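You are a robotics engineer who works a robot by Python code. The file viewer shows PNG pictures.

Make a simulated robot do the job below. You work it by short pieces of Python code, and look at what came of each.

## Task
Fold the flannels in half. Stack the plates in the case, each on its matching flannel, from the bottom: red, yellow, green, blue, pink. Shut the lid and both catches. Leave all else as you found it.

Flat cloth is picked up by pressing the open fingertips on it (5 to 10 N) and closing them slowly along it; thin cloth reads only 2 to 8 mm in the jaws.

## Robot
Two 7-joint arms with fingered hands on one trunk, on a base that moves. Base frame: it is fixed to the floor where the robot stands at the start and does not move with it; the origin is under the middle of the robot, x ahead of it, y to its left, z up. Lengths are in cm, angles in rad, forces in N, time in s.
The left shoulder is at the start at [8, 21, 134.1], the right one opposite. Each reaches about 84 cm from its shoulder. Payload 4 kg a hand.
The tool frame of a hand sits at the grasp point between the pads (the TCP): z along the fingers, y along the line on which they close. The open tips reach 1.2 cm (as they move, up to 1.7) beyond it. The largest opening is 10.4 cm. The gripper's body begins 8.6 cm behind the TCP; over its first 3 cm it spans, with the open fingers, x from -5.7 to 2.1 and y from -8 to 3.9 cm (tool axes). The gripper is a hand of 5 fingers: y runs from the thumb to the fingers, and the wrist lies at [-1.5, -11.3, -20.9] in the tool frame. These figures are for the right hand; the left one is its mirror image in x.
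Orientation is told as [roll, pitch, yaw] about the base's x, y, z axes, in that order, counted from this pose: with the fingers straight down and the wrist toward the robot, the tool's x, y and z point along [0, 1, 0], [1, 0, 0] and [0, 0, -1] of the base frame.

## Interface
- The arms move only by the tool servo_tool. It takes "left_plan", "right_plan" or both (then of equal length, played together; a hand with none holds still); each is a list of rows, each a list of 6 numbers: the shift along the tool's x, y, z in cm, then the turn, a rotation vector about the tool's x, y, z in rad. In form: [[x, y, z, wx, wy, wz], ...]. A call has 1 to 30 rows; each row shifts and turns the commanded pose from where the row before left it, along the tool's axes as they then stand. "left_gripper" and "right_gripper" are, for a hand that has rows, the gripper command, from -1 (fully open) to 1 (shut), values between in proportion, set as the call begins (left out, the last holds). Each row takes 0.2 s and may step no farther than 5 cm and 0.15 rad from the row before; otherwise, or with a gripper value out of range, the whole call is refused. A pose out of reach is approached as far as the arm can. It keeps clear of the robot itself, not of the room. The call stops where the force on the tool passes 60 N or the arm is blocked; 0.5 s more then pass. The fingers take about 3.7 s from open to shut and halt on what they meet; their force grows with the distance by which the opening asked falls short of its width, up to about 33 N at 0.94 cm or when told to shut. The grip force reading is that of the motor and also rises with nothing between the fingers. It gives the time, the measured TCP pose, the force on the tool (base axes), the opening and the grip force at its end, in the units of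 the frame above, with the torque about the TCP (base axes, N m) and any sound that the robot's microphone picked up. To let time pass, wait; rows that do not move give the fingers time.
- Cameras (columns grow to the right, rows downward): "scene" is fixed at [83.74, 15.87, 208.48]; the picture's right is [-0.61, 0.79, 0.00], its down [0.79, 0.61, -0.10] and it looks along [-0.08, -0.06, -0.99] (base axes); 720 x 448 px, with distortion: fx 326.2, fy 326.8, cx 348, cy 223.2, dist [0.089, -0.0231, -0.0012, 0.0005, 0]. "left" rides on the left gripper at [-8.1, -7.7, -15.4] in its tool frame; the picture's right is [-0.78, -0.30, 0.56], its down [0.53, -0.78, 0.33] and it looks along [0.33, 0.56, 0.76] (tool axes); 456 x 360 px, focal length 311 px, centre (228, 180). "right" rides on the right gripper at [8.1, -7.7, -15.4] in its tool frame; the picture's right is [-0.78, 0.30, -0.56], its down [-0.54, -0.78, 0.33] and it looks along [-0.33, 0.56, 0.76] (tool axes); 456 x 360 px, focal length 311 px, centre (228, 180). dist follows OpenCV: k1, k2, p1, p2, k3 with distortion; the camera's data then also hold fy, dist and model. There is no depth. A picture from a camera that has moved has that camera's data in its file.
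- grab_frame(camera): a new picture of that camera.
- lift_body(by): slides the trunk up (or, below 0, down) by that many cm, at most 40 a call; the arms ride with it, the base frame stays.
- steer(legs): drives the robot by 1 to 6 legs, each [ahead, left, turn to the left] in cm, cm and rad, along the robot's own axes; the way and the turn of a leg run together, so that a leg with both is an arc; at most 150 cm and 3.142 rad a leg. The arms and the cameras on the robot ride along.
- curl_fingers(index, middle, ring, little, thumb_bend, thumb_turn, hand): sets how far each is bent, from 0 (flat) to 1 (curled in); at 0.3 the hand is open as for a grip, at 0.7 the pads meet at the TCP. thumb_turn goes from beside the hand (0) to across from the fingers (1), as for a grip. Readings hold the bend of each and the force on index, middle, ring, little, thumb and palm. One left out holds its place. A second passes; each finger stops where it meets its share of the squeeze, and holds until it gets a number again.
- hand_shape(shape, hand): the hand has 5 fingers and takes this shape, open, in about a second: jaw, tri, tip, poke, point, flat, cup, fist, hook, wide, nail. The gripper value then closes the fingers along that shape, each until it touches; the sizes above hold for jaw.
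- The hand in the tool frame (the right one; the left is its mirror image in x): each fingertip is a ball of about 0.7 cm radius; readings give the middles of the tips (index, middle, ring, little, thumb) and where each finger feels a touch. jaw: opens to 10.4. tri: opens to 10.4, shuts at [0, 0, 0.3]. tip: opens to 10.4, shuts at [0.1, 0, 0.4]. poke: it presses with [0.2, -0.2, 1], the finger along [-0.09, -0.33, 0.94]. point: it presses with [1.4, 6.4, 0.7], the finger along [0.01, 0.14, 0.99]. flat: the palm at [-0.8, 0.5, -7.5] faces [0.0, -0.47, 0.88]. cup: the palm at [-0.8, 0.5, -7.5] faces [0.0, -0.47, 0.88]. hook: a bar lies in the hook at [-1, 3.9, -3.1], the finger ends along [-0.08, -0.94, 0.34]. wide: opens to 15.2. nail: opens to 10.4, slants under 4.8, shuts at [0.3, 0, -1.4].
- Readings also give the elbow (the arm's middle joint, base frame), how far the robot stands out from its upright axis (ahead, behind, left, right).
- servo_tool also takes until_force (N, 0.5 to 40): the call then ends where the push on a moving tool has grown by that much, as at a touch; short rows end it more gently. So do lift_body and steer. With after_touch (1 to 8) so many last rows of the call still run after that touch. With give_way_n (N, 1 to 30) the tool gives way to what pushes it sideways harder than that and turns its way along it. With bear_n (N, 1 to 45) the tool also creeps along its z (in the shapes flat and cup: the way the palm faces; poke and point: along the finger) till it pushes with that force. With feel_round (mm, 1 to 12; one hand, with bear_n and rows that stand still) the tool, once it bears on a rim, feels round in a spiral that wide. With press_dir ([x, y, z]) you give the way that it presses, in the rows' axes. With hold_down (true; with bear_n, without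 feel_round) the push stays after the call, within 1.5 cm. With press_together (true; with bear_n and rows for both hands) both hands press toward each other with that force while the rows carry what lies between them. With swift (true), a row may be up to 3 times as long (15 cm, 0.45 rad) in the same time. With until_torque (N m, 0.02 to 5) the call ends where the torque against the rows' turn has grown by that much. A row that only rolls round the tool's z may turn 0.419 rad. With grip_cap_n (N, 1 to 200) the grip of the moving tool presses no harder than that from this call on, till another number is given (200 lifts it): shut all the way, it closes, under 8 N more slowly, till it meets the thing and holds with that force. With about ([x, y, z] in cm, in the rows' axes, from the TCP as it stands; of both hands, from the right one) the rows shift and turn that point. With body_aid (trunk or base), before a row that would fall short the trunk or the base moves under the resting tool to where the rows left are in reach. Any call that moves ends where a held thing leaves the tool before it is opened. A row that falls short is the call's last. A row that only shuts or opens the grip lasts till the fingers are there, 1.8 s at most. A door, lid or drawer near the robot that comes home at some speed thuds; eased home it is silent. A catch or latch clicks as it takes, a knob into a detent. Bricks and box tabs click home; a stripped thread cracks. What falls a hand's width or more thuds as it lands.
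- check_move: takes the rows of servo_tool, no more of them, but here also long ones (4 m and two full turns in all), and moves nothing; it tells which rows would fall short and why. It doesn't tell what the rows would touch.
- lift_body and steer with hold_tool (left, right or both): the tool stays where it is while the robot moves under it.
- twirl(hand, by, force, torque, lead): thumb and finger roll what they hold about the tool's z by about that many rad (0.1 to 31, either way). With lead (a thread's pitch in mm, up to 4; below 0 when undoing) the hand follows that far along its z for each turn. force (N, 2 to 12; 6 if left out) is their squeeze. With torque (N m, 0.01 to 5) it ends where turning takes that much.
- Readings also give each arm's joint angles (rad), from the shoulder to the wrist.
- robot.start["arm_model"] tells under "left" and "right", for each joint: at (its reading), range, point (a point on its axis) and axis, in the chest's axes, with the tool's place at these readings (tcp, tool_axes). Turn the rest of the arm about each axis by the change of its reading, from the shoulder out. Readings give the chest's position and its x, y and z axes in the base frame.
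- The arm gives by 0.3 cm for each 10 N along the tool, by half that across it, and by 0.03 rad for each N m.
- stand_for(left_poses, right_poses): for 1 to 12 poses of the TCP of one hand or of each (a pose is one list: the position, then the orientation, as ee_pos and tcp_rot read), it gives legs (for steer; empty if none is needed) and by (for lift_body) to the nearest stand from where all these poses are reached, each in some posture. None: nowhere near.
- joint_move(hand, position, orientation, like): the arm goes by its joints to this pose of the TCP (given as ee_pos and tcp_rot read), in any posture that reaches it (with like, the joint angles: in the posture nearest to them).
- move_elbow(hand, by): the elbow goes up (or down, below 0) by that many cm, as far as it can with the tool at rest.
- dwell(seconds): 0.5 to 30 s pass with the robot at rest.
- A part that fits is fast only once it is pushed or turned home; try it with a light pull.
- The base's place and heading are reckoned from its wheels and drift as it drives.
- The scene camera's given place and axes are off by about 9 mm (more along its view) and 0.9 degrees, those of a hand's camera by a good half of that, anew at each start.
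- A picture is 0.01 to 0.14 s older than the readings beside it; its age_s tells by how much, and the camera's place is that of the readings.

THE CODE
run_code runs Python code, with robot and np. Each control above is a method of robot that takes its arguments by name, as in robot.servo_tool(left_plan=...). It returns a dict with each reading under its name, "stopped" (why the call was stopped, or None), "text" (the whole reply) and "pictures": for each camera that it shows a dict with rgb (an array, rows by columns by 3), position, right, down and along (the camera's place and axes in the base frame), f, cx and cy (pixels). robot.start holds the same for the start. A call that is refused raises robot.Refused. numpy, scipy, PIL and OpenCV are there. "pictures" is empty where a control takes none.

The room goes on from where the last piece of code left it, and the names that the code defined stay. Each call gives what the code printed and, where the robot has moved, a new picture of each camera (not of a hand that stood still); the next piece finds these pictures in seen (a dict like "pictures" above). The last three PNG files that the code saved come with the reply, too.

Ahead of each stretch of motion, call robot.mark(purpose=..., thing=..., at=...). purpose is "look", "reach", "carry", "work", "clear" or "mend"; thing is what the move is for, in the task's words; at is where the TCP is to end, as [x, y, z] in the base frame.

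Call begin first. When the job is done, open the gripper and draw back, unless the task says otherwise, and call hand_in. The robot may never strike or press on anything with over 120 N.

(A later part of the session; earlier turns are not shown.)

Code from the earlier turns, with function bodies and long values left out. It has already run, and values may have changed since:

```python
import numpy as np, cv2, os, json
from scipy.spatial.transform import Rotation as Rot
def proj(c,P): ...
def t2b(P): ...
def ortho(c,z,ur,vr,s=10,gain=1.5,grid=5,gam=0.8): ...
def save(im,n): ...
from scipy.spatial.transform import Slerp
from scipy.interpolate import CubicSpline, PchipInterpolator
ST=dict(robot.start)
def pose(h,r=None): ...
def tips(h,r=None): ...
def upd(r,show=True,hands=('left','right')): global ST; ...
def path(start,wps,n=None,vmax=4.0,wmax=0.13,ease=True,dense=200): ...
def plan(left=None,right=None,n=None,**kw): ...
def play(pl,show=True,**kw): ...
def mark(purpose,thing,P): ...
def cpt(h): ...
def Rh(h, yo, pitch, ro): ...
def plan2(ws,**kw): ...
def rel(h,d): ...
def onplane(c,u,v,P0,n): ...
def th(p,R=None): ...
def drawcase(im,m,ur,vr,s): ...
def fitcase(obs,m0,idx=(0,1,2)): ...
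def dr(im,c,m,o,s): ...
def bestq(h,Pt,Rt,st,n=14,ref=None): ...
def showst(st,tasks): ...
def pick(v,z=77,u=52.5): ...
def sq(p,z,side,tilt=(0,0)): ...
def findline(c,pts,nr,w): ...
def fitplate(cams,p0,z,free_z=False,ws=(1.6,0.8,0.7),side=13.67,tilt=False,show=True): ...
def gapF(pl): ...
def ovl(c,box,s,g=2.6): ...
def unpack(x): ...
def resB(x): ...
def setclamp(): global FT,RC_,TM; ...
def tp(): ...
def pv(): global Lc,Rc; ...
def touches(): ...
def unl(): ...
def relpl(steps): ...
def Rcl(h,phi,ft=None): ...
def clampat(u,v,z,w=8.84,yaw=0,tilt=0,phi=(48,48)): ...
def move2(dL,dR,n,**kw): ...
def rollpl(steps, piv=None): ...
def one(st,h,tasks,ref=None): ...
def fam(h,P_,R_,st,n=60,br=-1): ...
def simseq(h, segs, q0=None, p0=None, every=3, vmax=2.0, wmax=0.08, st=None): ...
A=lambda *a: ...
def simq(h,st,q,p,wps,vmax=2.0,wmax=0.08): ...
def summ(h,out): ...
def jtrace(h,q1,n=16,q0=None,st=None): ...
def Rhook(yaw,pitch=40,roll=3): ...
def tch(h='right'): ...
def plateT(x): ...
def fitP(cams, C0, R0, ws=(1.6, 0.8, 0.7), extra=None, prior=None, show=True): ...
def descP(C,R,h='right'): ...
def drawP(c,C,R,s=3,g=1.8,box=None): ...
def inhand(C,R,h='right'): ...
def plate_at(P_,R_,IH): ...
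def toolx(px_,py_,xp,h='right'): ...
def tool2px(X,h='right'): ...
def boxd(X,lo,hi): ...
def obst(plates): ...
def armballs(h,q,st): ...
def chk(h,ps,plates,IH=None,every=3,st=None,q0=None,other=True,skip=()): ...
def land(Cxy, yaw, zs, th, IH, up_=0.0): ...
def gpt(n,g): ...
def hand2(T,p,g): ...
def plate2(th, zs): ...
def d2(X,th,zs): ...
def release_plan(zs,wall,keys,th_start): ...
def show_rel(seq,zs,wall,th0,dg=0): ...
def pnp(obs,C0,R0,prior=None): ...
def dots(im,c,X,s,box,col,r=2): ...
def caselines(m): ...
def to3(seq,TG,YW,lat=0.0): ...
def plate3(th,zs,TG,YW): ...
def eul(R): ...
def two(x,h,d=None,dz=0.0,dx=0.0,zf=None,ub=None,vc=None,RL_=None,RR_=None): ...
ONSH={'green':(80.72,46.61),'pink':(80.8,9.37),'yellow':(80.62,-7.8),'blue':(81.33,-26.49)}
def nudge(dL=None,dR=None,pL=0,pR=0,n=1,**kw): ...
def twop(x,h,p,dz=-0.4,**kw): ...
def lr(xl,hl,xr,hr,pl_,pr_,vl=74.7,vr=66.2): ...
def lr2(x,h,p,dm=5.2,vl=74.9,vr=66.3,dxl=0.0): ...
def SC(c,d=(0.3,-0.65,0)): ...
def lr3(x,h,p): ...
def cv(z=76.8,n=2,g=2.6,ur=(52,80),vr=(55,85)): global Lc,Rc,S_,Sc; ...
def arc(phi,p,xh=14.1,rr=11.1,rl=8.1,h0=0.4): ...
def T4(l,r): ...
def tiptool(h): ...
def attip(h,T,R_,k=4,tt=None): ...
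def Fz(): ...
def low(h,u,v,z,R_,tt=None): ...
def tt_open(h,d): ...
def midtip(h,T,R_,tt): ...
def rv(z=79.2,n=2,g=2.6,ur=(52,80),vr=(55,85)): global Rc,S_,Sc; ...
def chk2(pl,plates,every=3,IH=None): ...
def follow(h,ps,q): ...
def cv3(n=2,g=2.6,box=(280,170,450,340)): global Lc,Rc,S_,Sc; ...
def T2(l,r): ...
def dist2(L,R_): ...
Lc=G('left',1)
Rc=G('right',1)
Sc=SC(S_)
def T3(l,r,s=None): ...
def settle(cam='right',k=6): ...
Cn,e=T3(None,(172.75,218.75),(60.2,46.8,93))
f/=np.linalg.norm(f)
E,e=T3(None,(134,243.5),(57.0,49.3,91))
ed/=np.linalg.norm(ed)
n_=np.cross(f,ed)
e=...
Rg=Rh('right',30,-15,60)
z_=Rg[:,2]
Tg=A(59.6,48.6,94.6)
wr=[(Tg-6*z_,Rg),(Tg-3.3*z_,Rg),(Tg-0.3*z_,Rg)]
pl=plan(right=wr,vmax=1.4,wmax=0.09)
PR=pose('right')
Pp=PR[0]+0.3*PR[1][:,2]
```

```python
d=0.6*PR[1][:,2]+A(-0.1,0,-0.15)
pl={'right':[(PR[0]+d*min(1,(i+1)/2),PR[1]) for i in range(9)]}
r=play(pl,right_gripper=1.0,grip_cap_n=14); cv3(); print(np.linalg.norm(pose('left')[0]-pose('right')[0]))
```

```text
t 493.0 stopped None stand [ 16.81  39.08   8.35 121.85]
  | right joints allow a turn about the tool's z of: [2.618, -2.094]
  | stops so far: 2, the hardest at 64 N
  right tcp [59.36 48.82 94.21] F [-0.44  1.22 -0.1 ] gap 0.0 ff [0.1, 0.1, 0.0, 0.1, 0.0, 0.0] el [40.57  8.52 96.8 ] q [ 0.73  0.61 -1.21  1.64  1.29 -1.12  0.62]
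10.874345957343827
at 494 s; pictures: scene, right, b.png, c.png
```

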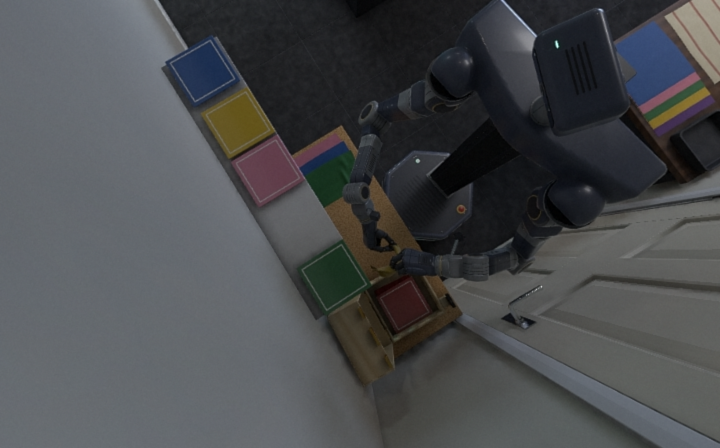

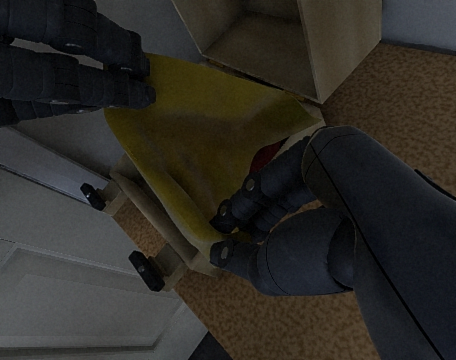

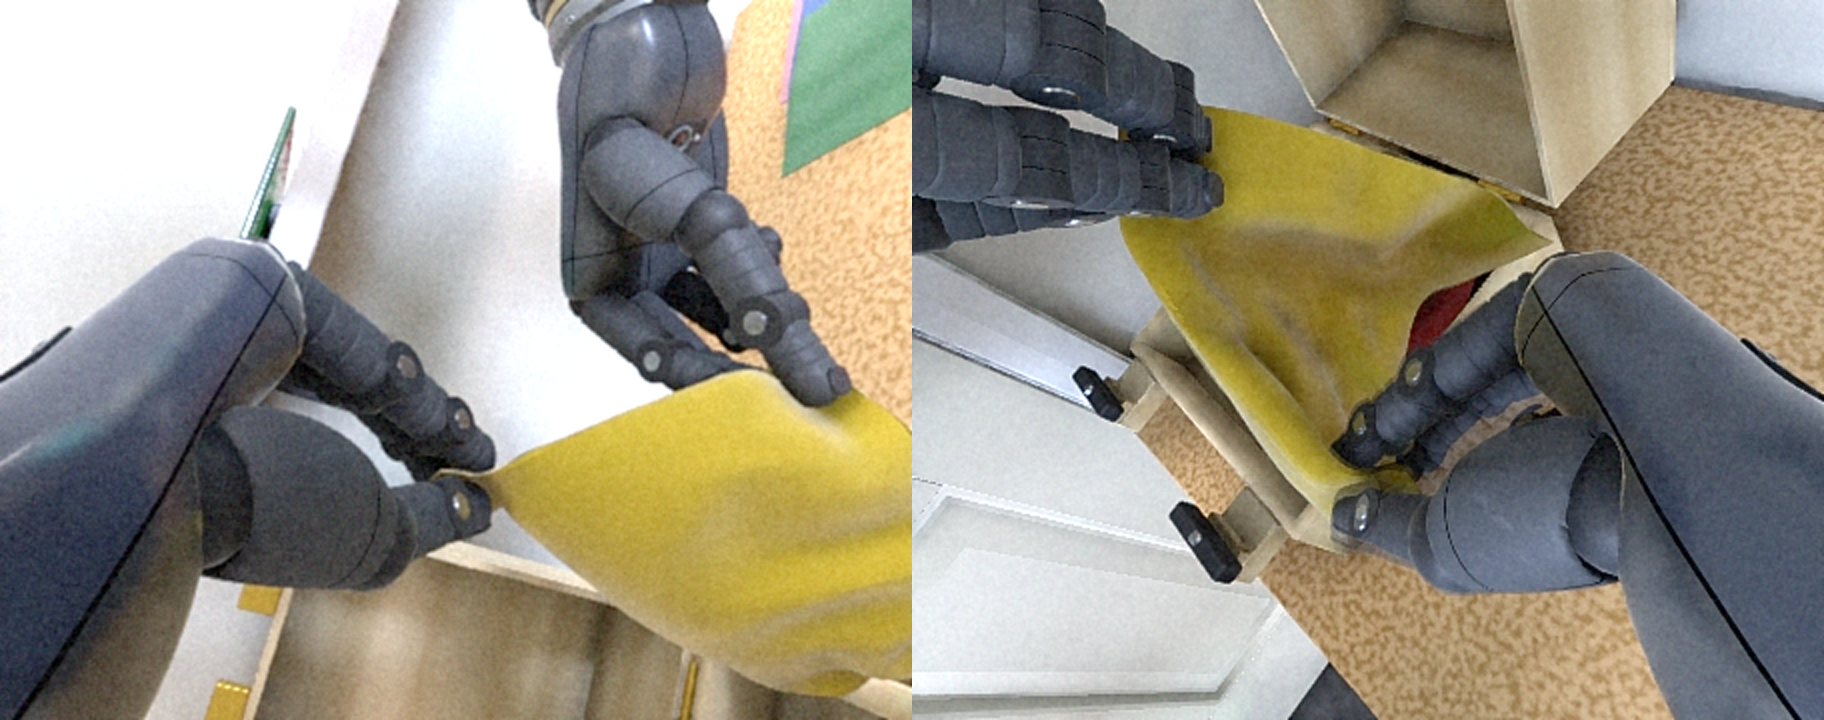

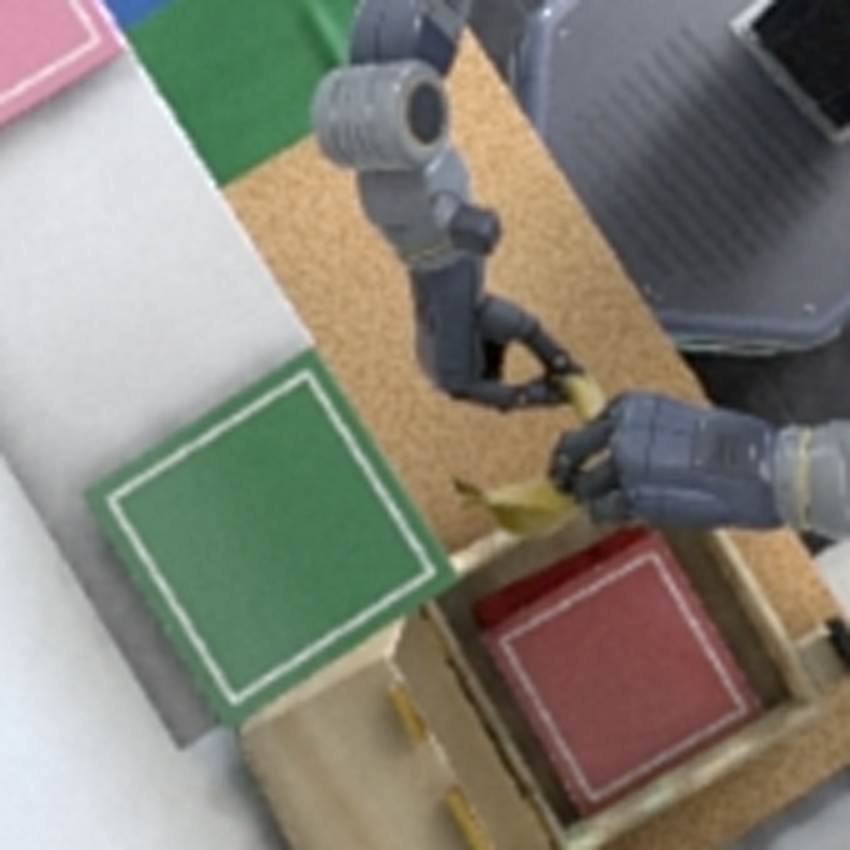

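```python
def pair(keys,vmax=2.0,wmax=0.09,n=None):
    # keys: list of (Lpose,Rpose); keeps the distance between the pinches interpolated
    L=[k[0] for k in keys]; R_=[k[1] for k in keys]
    PL,PR=pose('left'),pose('right'); Ls=[PL]+L; Rs=[PR]+R_
    seg=[max(np.linalg.norm(b[0]-a[0])/vmax,np.linalg.norm(d[0]-c[0])/vmax,Rot.from_matrix(a[1].T@b[1]).magnitude()/wmax,Rot.from_matrix(c[1].T@d[1]).magnitude()/wmax,1e-3) for a,b,c,d in zip(Ls[:-1],Ls[1:],Rs[:-1],Rs[1:])]
    T=np.r_[0,np.cumsum(seg)]; m=max(int(np.ceil(T[-1]))+(2 if T[-1]>2.5 else 0),n or 1); w=np.ones(m)
    if m>=5: w[0]=w[-1]=0.35; w[1]=w[-2]=0.75
    t=np.clip(np.cumsum(w)/w.sum()*T[-1],0,T[-1])
    I=lambda Y:(PchipInterpolator(T,np.array(Y)) if len(T)>2 else (lambda t:np.array(Y[0])+np.multiply.outer(t/T[-1],np.array(Y[1])-np.array(Y[0]))))(t)
    Cc=I([(a[0]+b[0])/2 for a,b in zip(Ls,Rs)]); D=I([a[0]-b[0] for a,b in zip(Ls,Rs)]); s=I([np.linalg.norm(a[0]-b[0]) for a,b in zip(Ls,Rs)])
    D=D/np.linalg.norm(D,axis=1)[:,None]*s[:,None]
    RLm=Slerp(T,Rot.from_matrix([a[1] for a in Ls]))(t).as_matrix(); RRm=Slerp(T,Rot.from_matrix([a[1] for a in Rs]))(t).as_matrix()
    return {'left':list(zip(Cc+D/2,RLm)),'right':list(zip(Cc-D/2,RRm))}
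def tw(u,v,z,sep,pL=8,pR=16,oL=(2,8),oR=(8,16),du=0,dz=0):
    return ((A(u+du/2,v+sep/2,z+dz/2),Rh('left',oL[0],pL,oL[1])),(A(u-du/2,v-sep/2,z-dz/2),Rh('right',oR[0],pR,oR[1])))
K=[tw(58.5,60,101,11.6,6,20)]
pl=pair(K,vmax=1.6,wmax=0.09)
w_=chk2(pl,ONSH,every=3); print(w_)
```

```text
0  l [ 62.9  54.3 103.1] q[ 0.9  0.5 -1.1  2.1  0.8 -1.2 -0.6] 4.8 lever#17 r [59.3 48.9 94.3] q[ 0.7  0.6 -1.2  1.6  1.3 -1.1  0.6] 6.6 shelf#2 | apart 7.1
 3  l [ 62.   57.4 103. ] q[ 0.9  0.5 -1.   2.2  0.7 -1.3 -0.4] 4.8 lever#17 r [59.  49.8 95.5] q[ 0.7  0.6 -1.3  1.8  0.9 -1.1  0.9] 9.9 shelf#5 | apart 7.2
 6  l [ 60.9  60.6 102.4] q[ 0.9  0.5 -0.9  2.2  0.7 -1.4 -0.2] 4.3 lever#20 r [58.8 50.8 97.2] q[ 0.6  0.7 -1.3  2.   0.5 -1.2  1.1] 10.0 shelf#6 | apart 7.2
 9  l [ 59.7  63.4 101.7] q[ 0.9  0.6 -0.9  2.2  0.7 -1.5  0. ] 3.6 lever#20 r [58.7 52.3 99.1] q[ 0.4  0.8 -1.3  2.   0.2 -1.4  1.3] 9.9 shelf#6 | apart 4.0
12  l [ 58.6  65.5 101.1] q[ 0.9  0.6 -0.8  2.1  0.7 -1.7  0.2] 2.7 lever#20 r [ 58.5  54.  100.8] q[ 0.1  0.9 -1.3  2.  -0.  -1.6  1.4] 10.8 shelf#6 | apart 1.9
13  l [ 58.5  65.8 101. ] q[ 0.9  0.6 -0.8  2.1  0.7 -1.7  0.2] 2.6 lever#20 r [ 58.5  54.2 101. ] q[ 0.1  0.9 -1.3  2.  -0.  -1.7  1.4] 11.0 shelf#6 | apart 2.1
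1.934012677989445
at 494 s; pictures: none, as the robot has not moved
```

```python
mark('carry','yellow flannel',K[-1][1][0])
r=play(pl); settle(); cv3(); save(ortho(Sc,92,(48,72),(46,74),25,2.4),'c.png')
```

```text
t 497.5 stopped None stand [ 16.81  39.08   8.35 121.84]
  | left joints allow a turn about the tool's z of: [3.491, -0.698]
  | right joints allow a turn about the tool's z of: [0.524, -1.396]
  | stops so far: 2, the hardest at 64 N
  left tcp [ 58.57  65.9  100.96] F [ 0.56 -5.11 -0.3 ] gap 0.0 ff [0.0, 0.0, 0.0, 0.1, 0.1, 0.0] el [27.61 75.48 96.3 ] q [ 0.95  0.6  -0.82  2.14  0.69 -1.68  0.2 ]
  right tcp [ 58.43  54.26 101.03] F [ 1.3  1.1 -0.7] gap 0.0 ff [0.0, 0.0, 0.0, 0.0, 0.1, 0.0] el [ 50.73  19.1  102.4 ] q [ 0.07  0.88 -1.35  1.98 -0.06 -1.68  1.46]
at 498 s; pictures: scene, right, left, b.png, c.png
```

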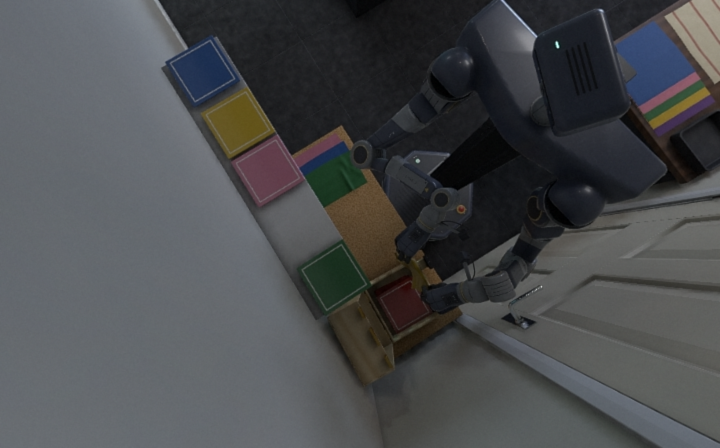

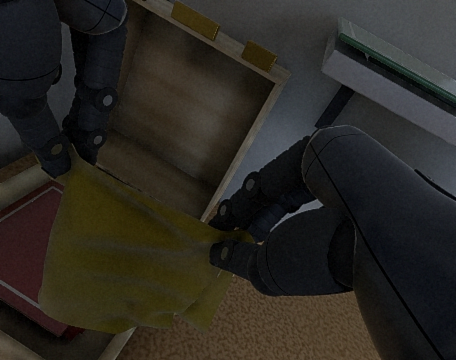

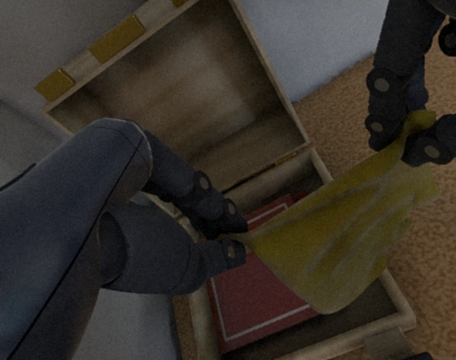

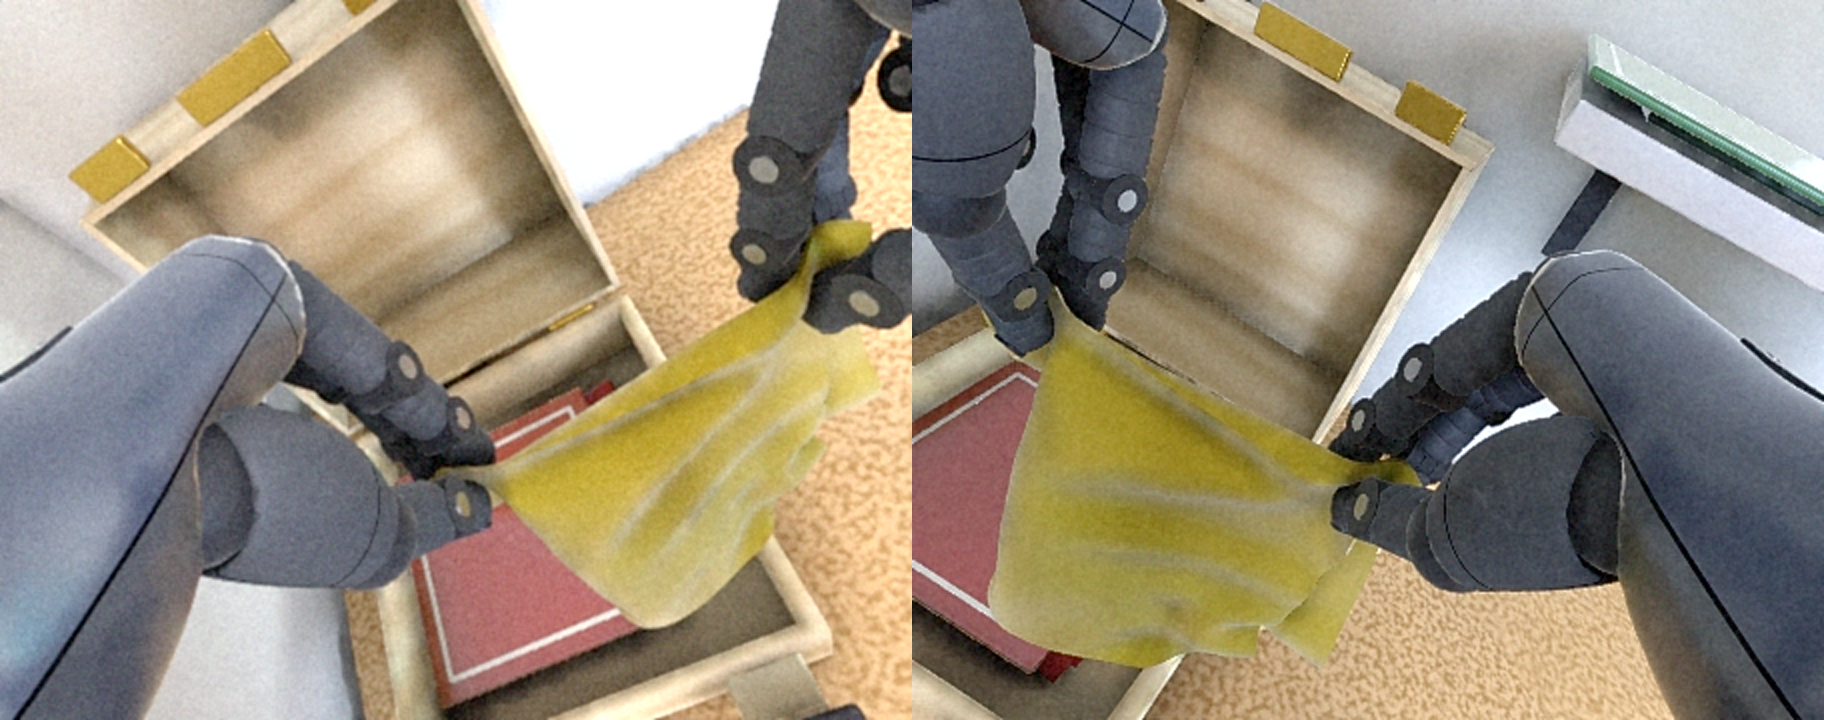

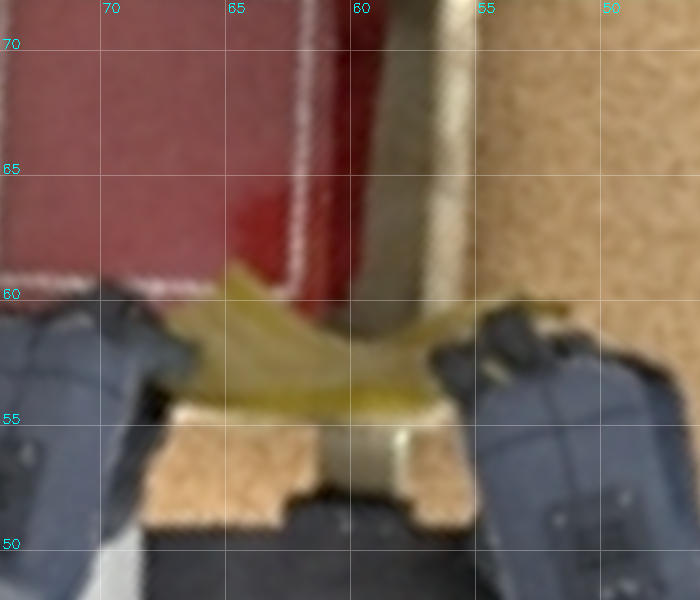

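```python
K=[tw(57.5,70.6,98.5,11.4,2,28,(-16,6),(8,20))]
pl=pair(K,vmax=1.4,wmax=0.07)
w_=chk2(pl,ONSH,every=3); print(w_)
```

```text
0  l [ 58.5  66.3 100.9] q[ 0.9  0.6 -0.8  2.1  0.7 -1.7  0.2] 2.5 lever#20 r [ 58.4  54.7 100.9] q[ 0.1  0.9 -1.3  2.  -0.1 -1.7  1.5] 11.1 shelf#6 | apart 2.2
 3  l [ 58.2  69.8 100. ] q[ 1.   0.6 -0.8  2.1  0.6 -1.7  0.2] 2.3 lever#20 r [ 58.1  58.3 100.1] q[-0.   0.9 -1.4  1.9 -0.1 -1.6  1.5] 11.8 shelf#6 | apart 3.2
 6  l [57.8 73.6 99.1] q[ 1.1  0.6 -0.8  2.1  0.6 -1.7  0.2] 1.6 lever#21 r [57.7 62.2 99.1] q[-0.1  0.9 -1.4  1.7 -0.2 -1.6  1.6] 12.9 k1#11 | apart 4.8
 9  l [57.5 76.3 98.5] q[ 1.1  0.6 -0.8  2.   0.5 -1.7  0.2] 1.0 lever#21 r [57.5 64.9 98.5] q[-0.2  0.9 -1.4  1.6 -0.3 -1.5  1.7] 12.2 k1#11 | apart 5.5
1.0104727169548768
at 498 s; pictures: none, as the robot has not moved
```

```python
mark('carry','yellow flannel',K[-1][1][0])
r=robot.move_elbow(hand='left',by=-2.5); upd(r,True,('left',))
pl=pair(K,vmax=1.4,wmax=0.07)
if chk2(pl,ONSH,every=5)>1.5:
    r=play(pl); settle(); cv3(); save(ortho(Sc,88,(48,72),(56,84),25,2.4),'c.png')
```

```text
t 499.3 stopped None stand [ 16.81  39.08   8.35 121.9 ]
  | stops so far: 2, the hardest at 64 N
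  left tcp [ 58.61  65.86 101.  ] F [ 1.75 -4.58 -0.1 ] gap 0.0 ff [0.0, 0.0, 0.1, 0.1, 0.0, 0.0] el [29.89 69.61 94.3 ] q [ 0.61  0.47 -0.41  2.14  0.55 -1.8   0.02]
 0  l [ 58.6  66.3 100.9] q[ 0.6  0.5 -0.4  2.1  0.5 -1.8  0. ] 6.9 lever#22 r [ 58.4  54.7 100.9] q[ 0.1  0.9 -1.4  2.  -0.1 -1.6  1.5] 11.1 shelf#6 | apart 2.2
 5  l [57.9 72.4 99.4] q[ 0.7  0.5 -0.4  2.1  0.4 -1.8  0. ] 5.0 lever#22 r [57.9 60.9 99.5] q[-0.1  0.9 -1.4  1.8 -0.2 -1.6  1.6] 12.7 shelf#6 | apart 4.2
 9  l [57.5 76.3 98.5] q[ 0.7  0.5 -0.4  2.   0.4 -1.8  0. ] 3.7 lever#22 r [57.5 64.9 98.5] q[-0.2  0.9 -1.4  1.6 -0.3 -1.5  1.7] 12.2 k1#11 | apart 3.4
t 502.7 stopped None stand [ 16.81  39.08   8.35 121.91]
  | left joints allow a turn about the tool's z of: [3.491, -1.047]
  | right joints allow a turn about the tool's z of: [2.443, -1.92]
  | stops so far: 2, the hardest at 64 N
  left tcp [57.49 76.24 98.52] F [ 0.53 -4.16  0.6 ] gap 0.0 ff [0.0, 0.0, 0.0, 0.0, 0.0, 0.0] el [28.51 70.17 94.2 ] q [ 0.74  0.46 -0.34  2.05  0.39 -1.79  0.01]
  right tcp [57.53 64.91 98.4 ] F [ 1.19  0.53 -0.1 ] gap 0.0 ff [0.0, 0.1, 0.0, 0.1, 0.0, 0.1] el [ 50.14  26.46 103.2 ] q [-0.25  0.91 -1.37  1.63 -0.26 -1.53  1.67]
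at 503 s; pictures: scene, right, left, b.png, c.png
```

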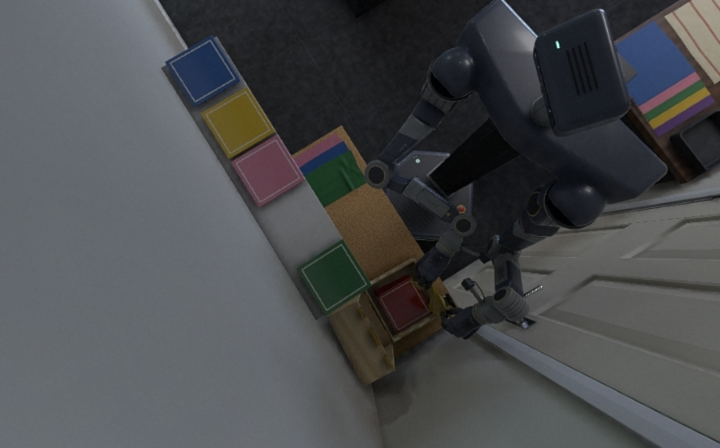

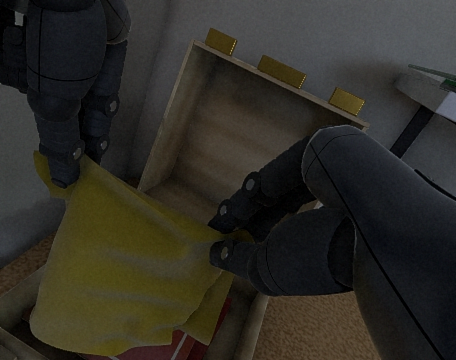

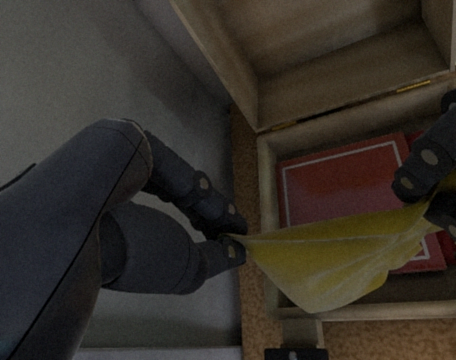

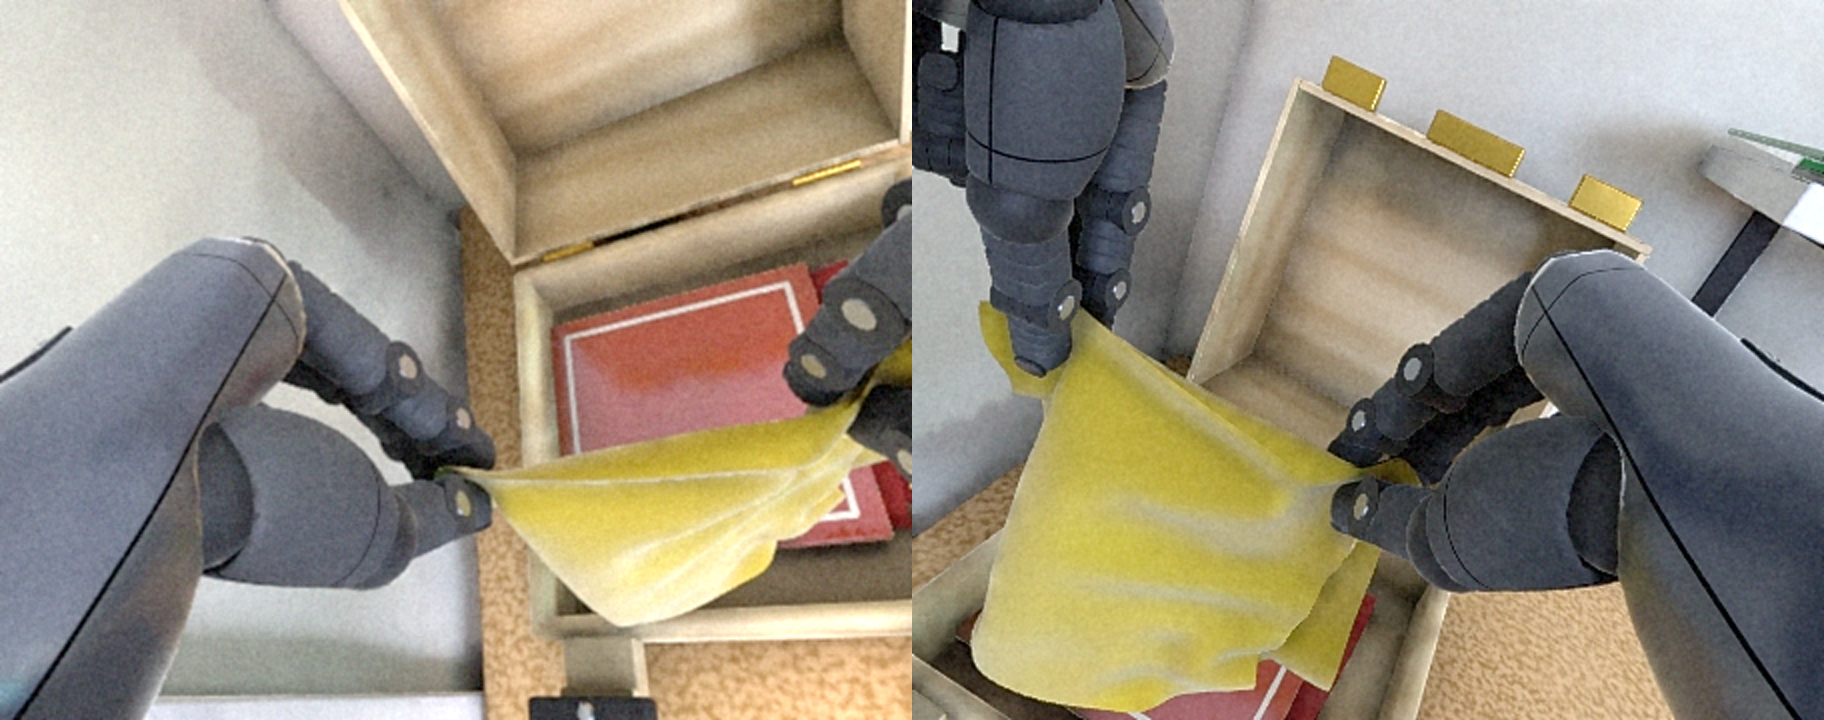

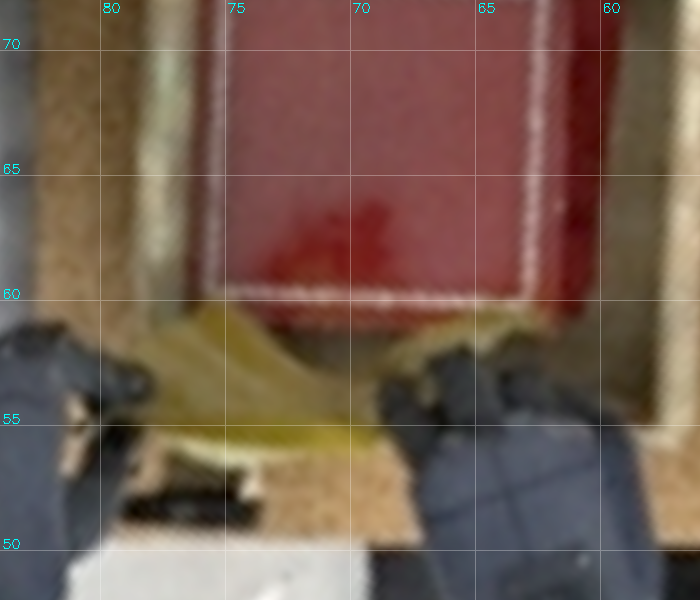

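```python
res=[]
for yl in(-15,0,12):
 for rl in(-12,-20):
  for pl_ in(0,12,24,36):
   for yr in(0,12,24):
    for rr in(20,30,40):
     for pr_ in(0,12,24,36):
        d,mv=dist2((A(60,76.3,92),Rh('left',yl,pl_,rl)),(A(60,64.9,92),Rh('right',yr,pr_,rr)))
        if d>1.3: res.append((round(rr+2*rl+0.5*yr+0.4*abs(yl)+0.3*(pl_+pr_),1),round(d,1),yl,pl_,rl,yr,pr_,rr))
for x in sorted(res)[:14]: print(x)
```

```text
(-12.8, np.float64(3.3), 0, 24, -20, 0, 0, 20)
(-11.6, np.float64(2.9), 12, 12, -20, 0, 0, 20)
(-9.2, np.float64(1.4), 12, 0, -20, 12, 0, 20)
(-9.2, np.float64(1.5), 0, 0, -20, 0, 36, 20)
(-9.2, np.float64(5.6), 0, 36, -20, 0, 0, 20)
(-8.0, np.float64(5.8), 12, 24, -20, 0, 0, 20)
(-6.8, np.float64(4.6), 0, 24, -20, 12, 0, 20)
(-6.4, np.float64(2.2), 0, 12, -20, 0, 0, 30)
(-5.6, np.float64(3.3), 0, 36, -20, 0, 12, 20)
(-5.6, np.float64(4.0), 12, 12, -20, 12, 0, 20)
(-5.2, np.float64(1.7), 12, 0, -20, 0, 0, 30)
(-4.4, np.float64(2.4), 0, 12, -20, 24, 0, 20)
(-4.4, np.float64(2.6), 12, 0, -20, 0, 36, 20)
(-4.4, np.float64(3.3), 12, 24, -20, 0, 12, 20)
at 503 s; pictures: none, as the robot has not moved
```

```python
for K in ([tw(57.8,70.7,96.5,11.3,4,40,(4,-20),(2,22))],[tw(57.8,70.7,96,11.3,2,40,(6,-24),(2,24))]):
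    pl=pair(K,vmax=1.4,wmax=0.07)
    print(chk2(pl,ONSH,every=3))
```

```text
0  l [57.5 76.2 98.4] q[ 0.7  0.5 -0.4  2.   0.4 -1.8  0. ] 3.9 lever#22 r [57.5 64.9 98.3] q[-0.2  0.9 -1.4  1.6 -0.3 -1.5  1.7] 12.1 k1#11 | apart 3.0
 3  l [57.6 76.3 97.8] q[ 0.7  0.4 -0.4  2.1  0.3 -1.7 -0.1] 5.0 lever#22 r [57.6 65.  97.7] q[-0.2  0.9 -1.4  1.6 -0.4 -1.5  1.7] 11.5 k1#11 | apart 1.5
 4  l [57.6 76.3 97.5] q[ 0.7  0.4 -0.4  2.1  0.3 -1.7 -0.2] 5.5 lever#22 r [57.7 65.  97.4] q[-0.3  0.9 -1.4  1.6 -0.4 -1.5  1.8] 11.3 k1#11 | apart 0.9
 5  l [57.7 76.3 97.3] q[ 0.7  0.4 -0.5  2.1  0.2 -1.7 -0.2] 5.9 lever#22 r [57.7 65.  97.2] q[-0.3  0.9 -1.5  1.6 -0.4 -1.5  1.8] 11.0 k1#11 | apart 0.4
 6  l [57.7 76.3 97. ] q[ 0.7  0.4 -0.5  2.1  0.2 -1.6 -0.3] 6.4 lever#23 r [57.7 65.  97. ] q[-0.3  0.9 -1.5  1.5 -0.5 -1.5  1.8] 10.8 k1#11 | apart -0.1
 7  l [57.8 76.3 96.8] q[ 0.7  0.4 -0.5  2.1  0.2 -1.6 -0.4] 6.7 lever#23 r [57.8 65.  96.8] q[-0.3  0.9 -1.5  1.5 -0.5 -1.6  1.8] 10.6 k1#11 | apart -0.5
 8  l [57.8 76.3 96.6] q[ 0.8  0.3 -0.5  2.1  0.2 -1.6 -0.4] 7.0 lever#23 r [57.8 65.  96.6] q[-0.3  0.9 -1.5  1.5 -0.5 -1.6  1.9] 10.5 k1#11 | apart -0.8
 9  l [57.8 76.4 96.5] q[ 0.8  0.3 -0.5  2.1  0.2 -1.6 -0.4] 7.2 lever#23 r [57.8 65.  96.5] q[-0.3  0.9 -1.5  1.5 -0.5 -1.6  1.9] 10.4 k1#11 | apart -0.9
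-0.9061799155666002
 0  l [57.5 76.2 98.4] q[ 0.7  0.5 -0.4  2.   0.4 -1.8  0. ] 3.9 lever#22 r [57.5 64.9 98.3] q[-0.2  0.9 -1.4  1.6 -0.3 -1.5  1.7] 12.1 k1#11 | apart 3.1
 3  l [57.6 76.3 97.8] q[ 0.7  0.4 -0.4  2.1  0.3 -1.7 -0.1] 4.9 lever#22 r [57.6 65.  97.7] q[-0.2  0.9 -1.4  1.6 -0.4 -1.5  1.7] 11.5 k1#11 | apart 1.8
 4  l [57.6 76.3 97.5] q[ 0.7  0.4 -0.4  2.1  0.3 -1.7 -0.2] 5.3 lever#22 r [57.6 65.  97.4] q[-0.2  0.9 -1.4  1.6 -0.4 -1.5  1.8] 11.2 k1#11 | apart 1.3
 5  l [57.6 76.3 97.3] q[ 0.7  0.4 -0.5  2.1  0.2 -1.7 -0.2] 5.7 lever#22 r [57.7 65.  97.2] q[-0.2  0.9 -1.5  1.6 -0.4 -1.5  1.8] 11.0 k1#11 | apart 0.9
 6  l [57.7 76.3 97. ] q[ 0.7  0.4 -0.5  2.1  0.2 -1.7 -0.3] 6.2 lever#22 r [57.7 65.  97. ] q[-0.2  0.9 -1.5  1.6 -0.4 -1.5  1.8] 10.8 k1#11 | apart 0.5
 7  l [57.7 76.3 96.8] q[ 0.7  0.4 -0.5  2.1  0.2 -1.7 -0.3] 6.6 lever#22 r [57.7 65.  96.7] q[-0.2  0.9 -1.5  1.6 -0.5 -1.5  1.8] 10.6 k1#11 | apart 0.1
 8  l [57.7 76.3 96.5] q[ 0.7  0.4 -0.5  2.1  0.2 -1.6 -0.4] 7.0 lever#23 r [57.7 65.  96.5] q[-0.3  0.8 -1.5  1.5 -0.5 -1.5  1.8] 10.4 k1#11 | apart -0.3
 9  l [57.8 76.3 96.3] q[ 0.7  0.3 -0.6  2.1  0.1 -1.6 -0.4] 7.4 lever#23 r [57.8 65.  96.3] q[-0.3  0.8 -1.5  1.5 -0.5 -1.5  1.9] 10.2 k1#11 | apart -0.6
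10  l [57.8 76.3 96.1] q[ 0.7  0.3 -0.6  2.1  0.1 -1.6 -0.4] 7.7 lever#23 r [57.8 65.  96.1] q[-0.3  0.8 -1.5  1.5 -0.6 -1.5  1.9] 10.0 k1#11 | apart -0.9
11  l [57.8 76.4 96. ] q[ 0.7  0.3 -0.6  2.1  0.1 -1.6 -0.5] 7.8 lever#23 r [57.8 65.  96. ] q[-0.3  0.8 -1.5  1.5 -0.6 -1.5  1.9] 9.9 k1#11 | apart -1.0
-0.983979225882436
at 503 s; pictures: none, as the robot has not moved
```

```python
K=[tw(57.6,70.7,97.8,11.3,12,18,(-2,8),(10,26)),tw(57.7,70.7,97.2,11.3,24,6,(0,0),(8,27)),tw(57.8,70.7,96.6,11.3,26,3,(0,-20),(6,26))]
pl=pair(K,vmax=1.4,wmax=0.09)
w_=chk2(pl,ONSH,every=2); print(w_)
```

```text
0  l [57.5 76.3 98.5] q[ 0.7  0.5 -0.3  2.   0.4 -1.8 -0. ] 3.7 lever#22 r [57.5 64.9 98.4] q[-0.2  0.9 -1.4  1.6 -0.2 -1.5  1.7] 12.1 k1#11 | apart 3.7
 2  l [57.6 76.3 98.1] q[ 0.8  0.4 -0.3  2.   0.5 -1.7 -0.2] 2.8 lever#23 r [57.6 65.  98.1] q[-0.2  0.9 -1.3  1.7 -0.2 -1.4  1.6] 11.9 k1#11 | apart 3.0
 4  l [57.6 76.4 97.7] q[ 0.8  0.3 -0.3  2.   0.7 -1.6 -0.3] 1.7 lever#23 r [57.6 65.  97.7] q[-0.1  0.9 -1.3  1.7 -0.  -1.4  1.6] 11.6 k1#8 | apart 2.5
 6  l [57.7 76.4 97.3] q[ 0.9  0.2 -0.3  2.1  0.7 -1.4 -0.5] 2.3 lever#3 r [57.7 65.  97.3] q[-0.2  0.9 -1.2  1.6  0.1 -1.4  1.6] 11.2 k1#8 | apart 2.7
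 8  l [57.7 76.4 97. ] q[ 0.8  0.1 -0.3  2.1  0.6 -1.3 -0.6] 2.7 lever#3 r [57.7 65.  97. ] q[-0.2  0.9 -1.2  1.6  0.2 -1.4  1.6] 10.8 k1#8 | apart 3.9
10  l [57.8 76.4 96.7] q[ 0.8 -0.  -0.3  2.2  0.3 -1.1 -0.6] 4.7 lever#3 r [57.8 65.  96.7] q[-0.2  0.9 -1.2  1.6  0.2 -1.4  1.6] 10.6 k1#8 | apart 5.0
12  l [57.8 76.4 96.6] q[ 0.8 -0.1 -0.4  2.2  0.2 -1.  -0.6] 5.9 lever#3 r [57.8 65.  96.6] q[-0.2  0.9 -1.1  1.6  0.2 -1.4  1.6] 10.5 k1#8 | apart 4.2
1.6717764911694575
at 503 s; pictures: none, as the robot has not moved
```

```python
K=[tw(57.6,70.7,97.6,11.3,12,18,(-6,6),(11,27)),tw(57.7,70.7,97.0,11.3,24,6,(-4,-2),(9,28)),tw(57.8,70.7,96.4,11.3,26,3,(-3,-21),(7,26))]
pl=pair(K,vmax=1.4,wmax=0.09)
w_=chk2(pl,ONSH,every=4); print(w_)
if w_>1.3:
    mark('mend','yellow flannel',K[-1][0][0])
    r=play(pl); settle(); cv3(); save(ortho(Sc,84,(48,72),(56,84),25,2.4),'c.png')
```

```text
0  l [57.5 76.3 98.4] q[ 0.7  0.4 -0.3  2.   0.4 -1.8 -0. ] 3.8 lever#22 r [57.5 64.9 98.3] q[-0.2  0.9 -1.4  1.6 -0.2 -1.5  1.7] 12.1 k1#11 | apart 3.7
 4  l [57.6 76.4 97.4] q[ 0.8  0.2 -0.3  2.1  0.5 -1.5 -0.3] 3.5 lever#24 r [57.6 65.  97.4] q[-0.1  0.9 -1.3  1.7  0.  -1.3  1.6] 11.2 k1#8 | apart 1.2
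 8  l [57.8 76.4 96.7] q[ 0.8 -0.  -0.4  2.2  0.3 -1.1 -0.5] 4.7 lever#3 r [57.8 65.  96.7] q[-0.2  0.9 -1.2  1.6  0.2 -1.4  1.6] 10.5 k1#8 | apart 4.0
11  l [57.8 76.4 96.4] q[ 0.7 -0.1 -0.4  2.2  0.1 -1.  -0.5] 6.9 lever#3 r [57.8 65.  96.4] q[-0.2  0.9 -1.2  1.6  0.2 -1.4  1.6] 10.3 k1#8 | apart 3.3
1.189673350515263
at 503 s; pictures: none, as the robot has not moved
```

```python
K=[tw(57.6,70.7,97.6,11.3,12,18,(-3.5,7),(11,27)),tw(57.7,70.7,97.0,11.3,24,6,(-2,-1),(9,28)),tw(57.8,70.7,96.4,11.3,26,3,(-2,-21),(7,26))]
pl=pair(K,vmax=1.4,wmax=0.09)
w_=chk2(pl,ONSH,every=4); print(w_)
if w_>1.5:
    mark('mend','yellow flannel',K[-1][0][0])
    r=play(pl); settle(); cv3(); save(ortho(Sc,84,(48,72),(56,84),25,2.4),'c.png')
```

```text
0  l [57.5 76.3 98.4] q[ 0.7  0.4 -0.3  2.   0.4 -1.8 -0. ] 3.8 lever#22 r [57.5 64.9 98.3] q[-0.2  0.9 -1.4  1.6 -0.2 -1.5  1.7] 12.1 k1#11 | apart 3.7
 4  l [57.6 76.4 97.4] q[ 0.8  0.3 -0.3  2.1  0.6 -1.5 -0.4] 2.8 lever#23 r [57.6 65.  97.4] q[-0.1  0.9 -1.3  1.7  0.  -1.3  1.6] 11.2 k1#8 | apart 1.9
 8  l [57.8 76.4 96.7] q[ 0.8 -0.  -0.3  2.2  0.4 -1.2 -0.6] 4.2 lever#3 r [57.8 65.  96.7] q[-0.2  0.9 -1.2  1.6  0.2 -1.4  1.6] 10.5 k1#8 | apart 4.1
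11  l [57.8 76.4 96.4] q[ 0.7 -0.1 -0.4  2.2  0.1 -1.  -0.5] 6.7 lever#3 r [57.8 65.  96.4] q[-0.2  0.9 -1.2  1.6  0.2 -1.4  1.6] 10.3 k1#8 | apart 3.6
1.9448340939387245
t 506.5 stopped None stand [ 16.81  39.08   8.35 121.88]
  | left joints allow a turn about the tool's z of: [4.014, -0.873]
  | right joints allow a turn about the tool's z of: [1.92, -1.222]
  | stops so far: 2, the hardest at 64 N
  left tcp [57.8  76.3  96.47] F [ 2.29 -1.94  0.2 ] gap 0.0 ff [0.0, 0.0, 0.0, 0.0, 0.0, 0.0] el [17.62 56.96 92.4 ] q [ 0.73 -0.13 -0.38  2.23  0.14 -0.98 -0.54]
  right tcp [57.74 65.06 96.46] F [ 0.46  1.97 -0.5 ] gap 0.0 ff [0.0, 0.0, 0.0, 0.0, 0.0, 0.1] el [ 50.4   25.17 103.  ] q [-0.19  0.92 -1.16  1.58  0.19 -1.43  1.61]
at 507 s; pictures: scene, right, left, b.png, c.png
```

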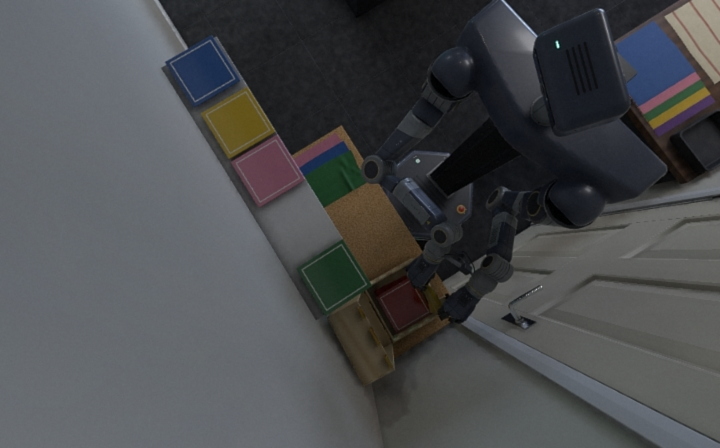

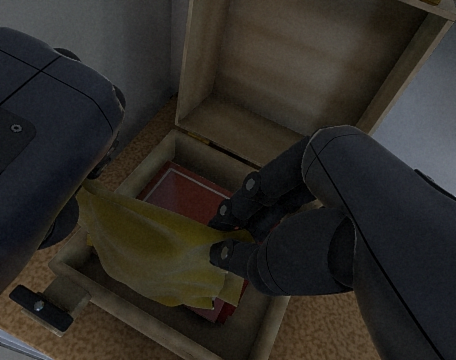

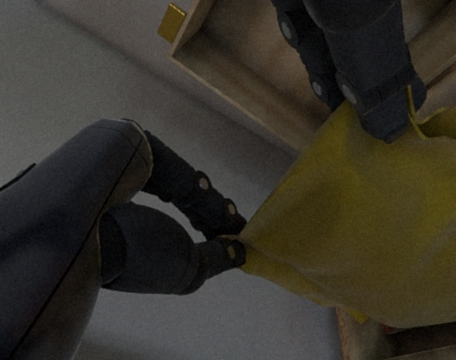

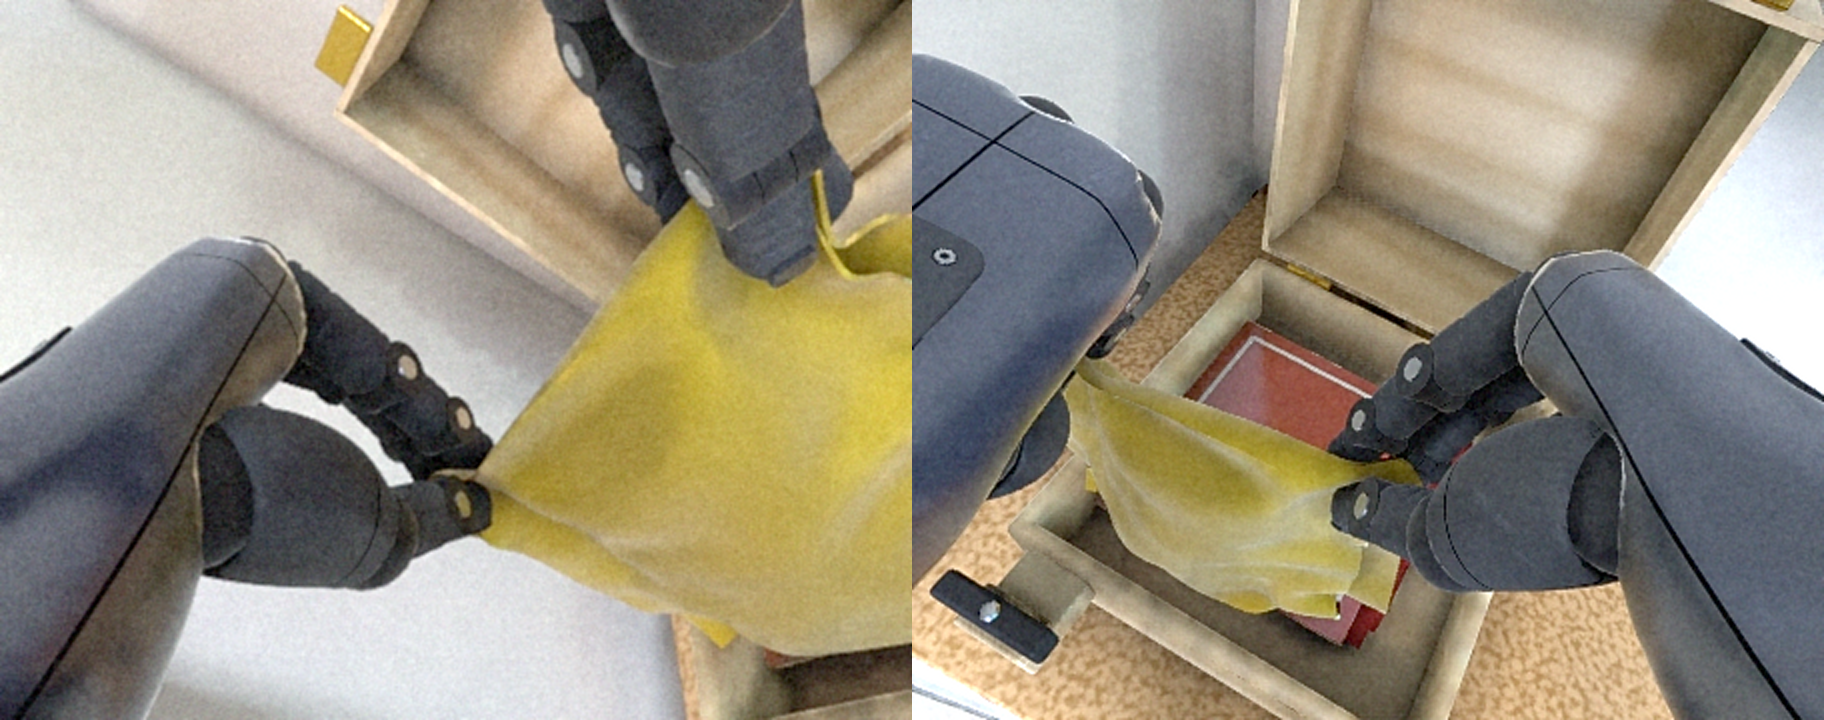

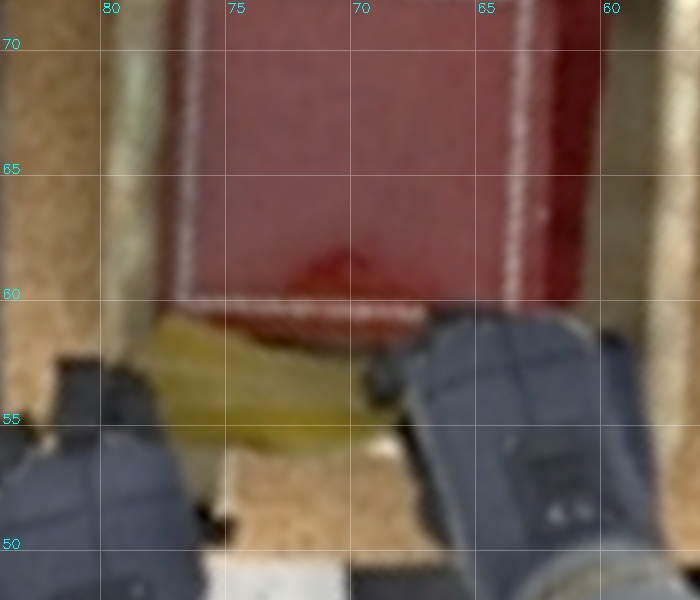

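```python
ks=[(55.0,95.8,26,3,-21),(55.0,93.6,26,3,-21),(56.2,92.0,26,3,-21),(59.5,91.4,27,4,-20),(63,89.6,28,5,-19),(66.3,86.9,30,7,-18),(69,84.0,32,9,-17),(71.2,81.5,33,10,-16)]
K=[tw(u,70.7,z,11.3,pL,pR,(-2,rl),(7,26),du=0.03*(u-55)) for u,z,pL,pR,rl in ks]
pl=pair(K,vmax=1.25,wmax=0.09)
w_=chk2(pl,ONSH,every=4); print(w_)
if w_>0.5:
    mark('work','yellow flannel',K[-1][1][0])
    r=play(pl); cv(79.2,2)
```

```text
0  l [57.2 76.3 96.4] q[ 0.7 -0.1 -0.4  2.2  0.1 -1.  -0.5] 6.5 lever#3 r [57.1 65.1 96.4] q[-0.2  0.9 -1.2  1.6  0.2 -1.4  1.6] 10.1 k1#8 | apart 3.6
 4  l [55.  76.4 93.6] q[ 0.7 -0.3 -0.3  2.2  0.2 -0.8 -0.7] 5.9 lever#4 r [55.  65.  93.6] q[-0.2  0.8 -1.2  1.6  0.1 -1.4  1.7] 6.8 k1#8 | apart 3.6
 8  l [59.1 76.4 91.5] q[ 0.7 -0.2 -0.4  2.1  0.2 -0.8 -0.6] 6.1 k2#11 r [58.9 65.  91.5] q[-0.1  0.8 -1.2  1.5  0.1 -1.3  1.6] 6.7 k1#11 | apart 3.7
12  l [63.5 76.3 89.4] q[ 0.7 -0.1 -0.5  1.9  0.1 -0.7 -0.5] 6.4 lever#2 r [63.2 65.1 89.4] q[-0.1  0.9 -1.2  1.4  0.1 -1.1  1.6] 8.0 cR#8 | apart 3.8
16  l [67.2 76.3 86.2] q[ 0.7  0.  -0.5  1.7  0.1 -0.5 -0.4] 4.2 cL#11 r [66.9 65.1 86.2] q[-0.1  0.8 -1.2  1.2  0.1 -1.   1.6] 5.4 lidlo#6 | apart 3.9
20  l [70.5 76.3 82.5] q[ 0.7  0.1 -0.5  1.5  0.1 -0.3 -0.3] 1.7 cL#8 r [70.1 65.1 82.5] q[-0.2  0.8 -1.2  1.   0.  -0.8  1.6] 2.2 lidlo#6 | apart 4.1
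22  l [71.4 76.4 81.5] q[ 0.6  0.1 -0.5  1.4  0.1 -0.3 -0.3] 1.5 cL#8 r [71.  65.  81.5] q[-0.2  0.8 -1.2  1.   0.  -0.7  1.6] 1.4 lidlo#6 | apart 4.1
1.3588265557012589
t 511.7 stopped None stand [ 16.81  39.08   8.35 121.78]
  | left joints allow a turn about the tool's z of: [0.0, 0.0]
  | right joints allow a turn about the tool's z of: [1.222, -1.745]
  | stops so far: 2, the hardest at 64 N
  left tcp [71.43 76.39 81.48] F [ 0.88 -2.45  0.4 ] gap 0.0 ff [0.0, 0.0, 0.1, 0.0, 0.1, 0.0] el [22.03 62.33 91.8 ] q [ 0.63  0.1  -0.47  1.45  0.17 -0.29 -0.38]
  right tcp [71.07 65.02 81.5 ] F [ 0.09  1.52 -0.2 ] gap 0.0 ff [0.0, 0.1, 0.0, 0.0, 0.0, 0.0] el [ 49.39  24.15 101.4 ] q [-0.16  0.85 -1.25  0.98  0.01 -0.75  1.64]
at 512 s; pictures: scene, right, left, a.png, b.png
```

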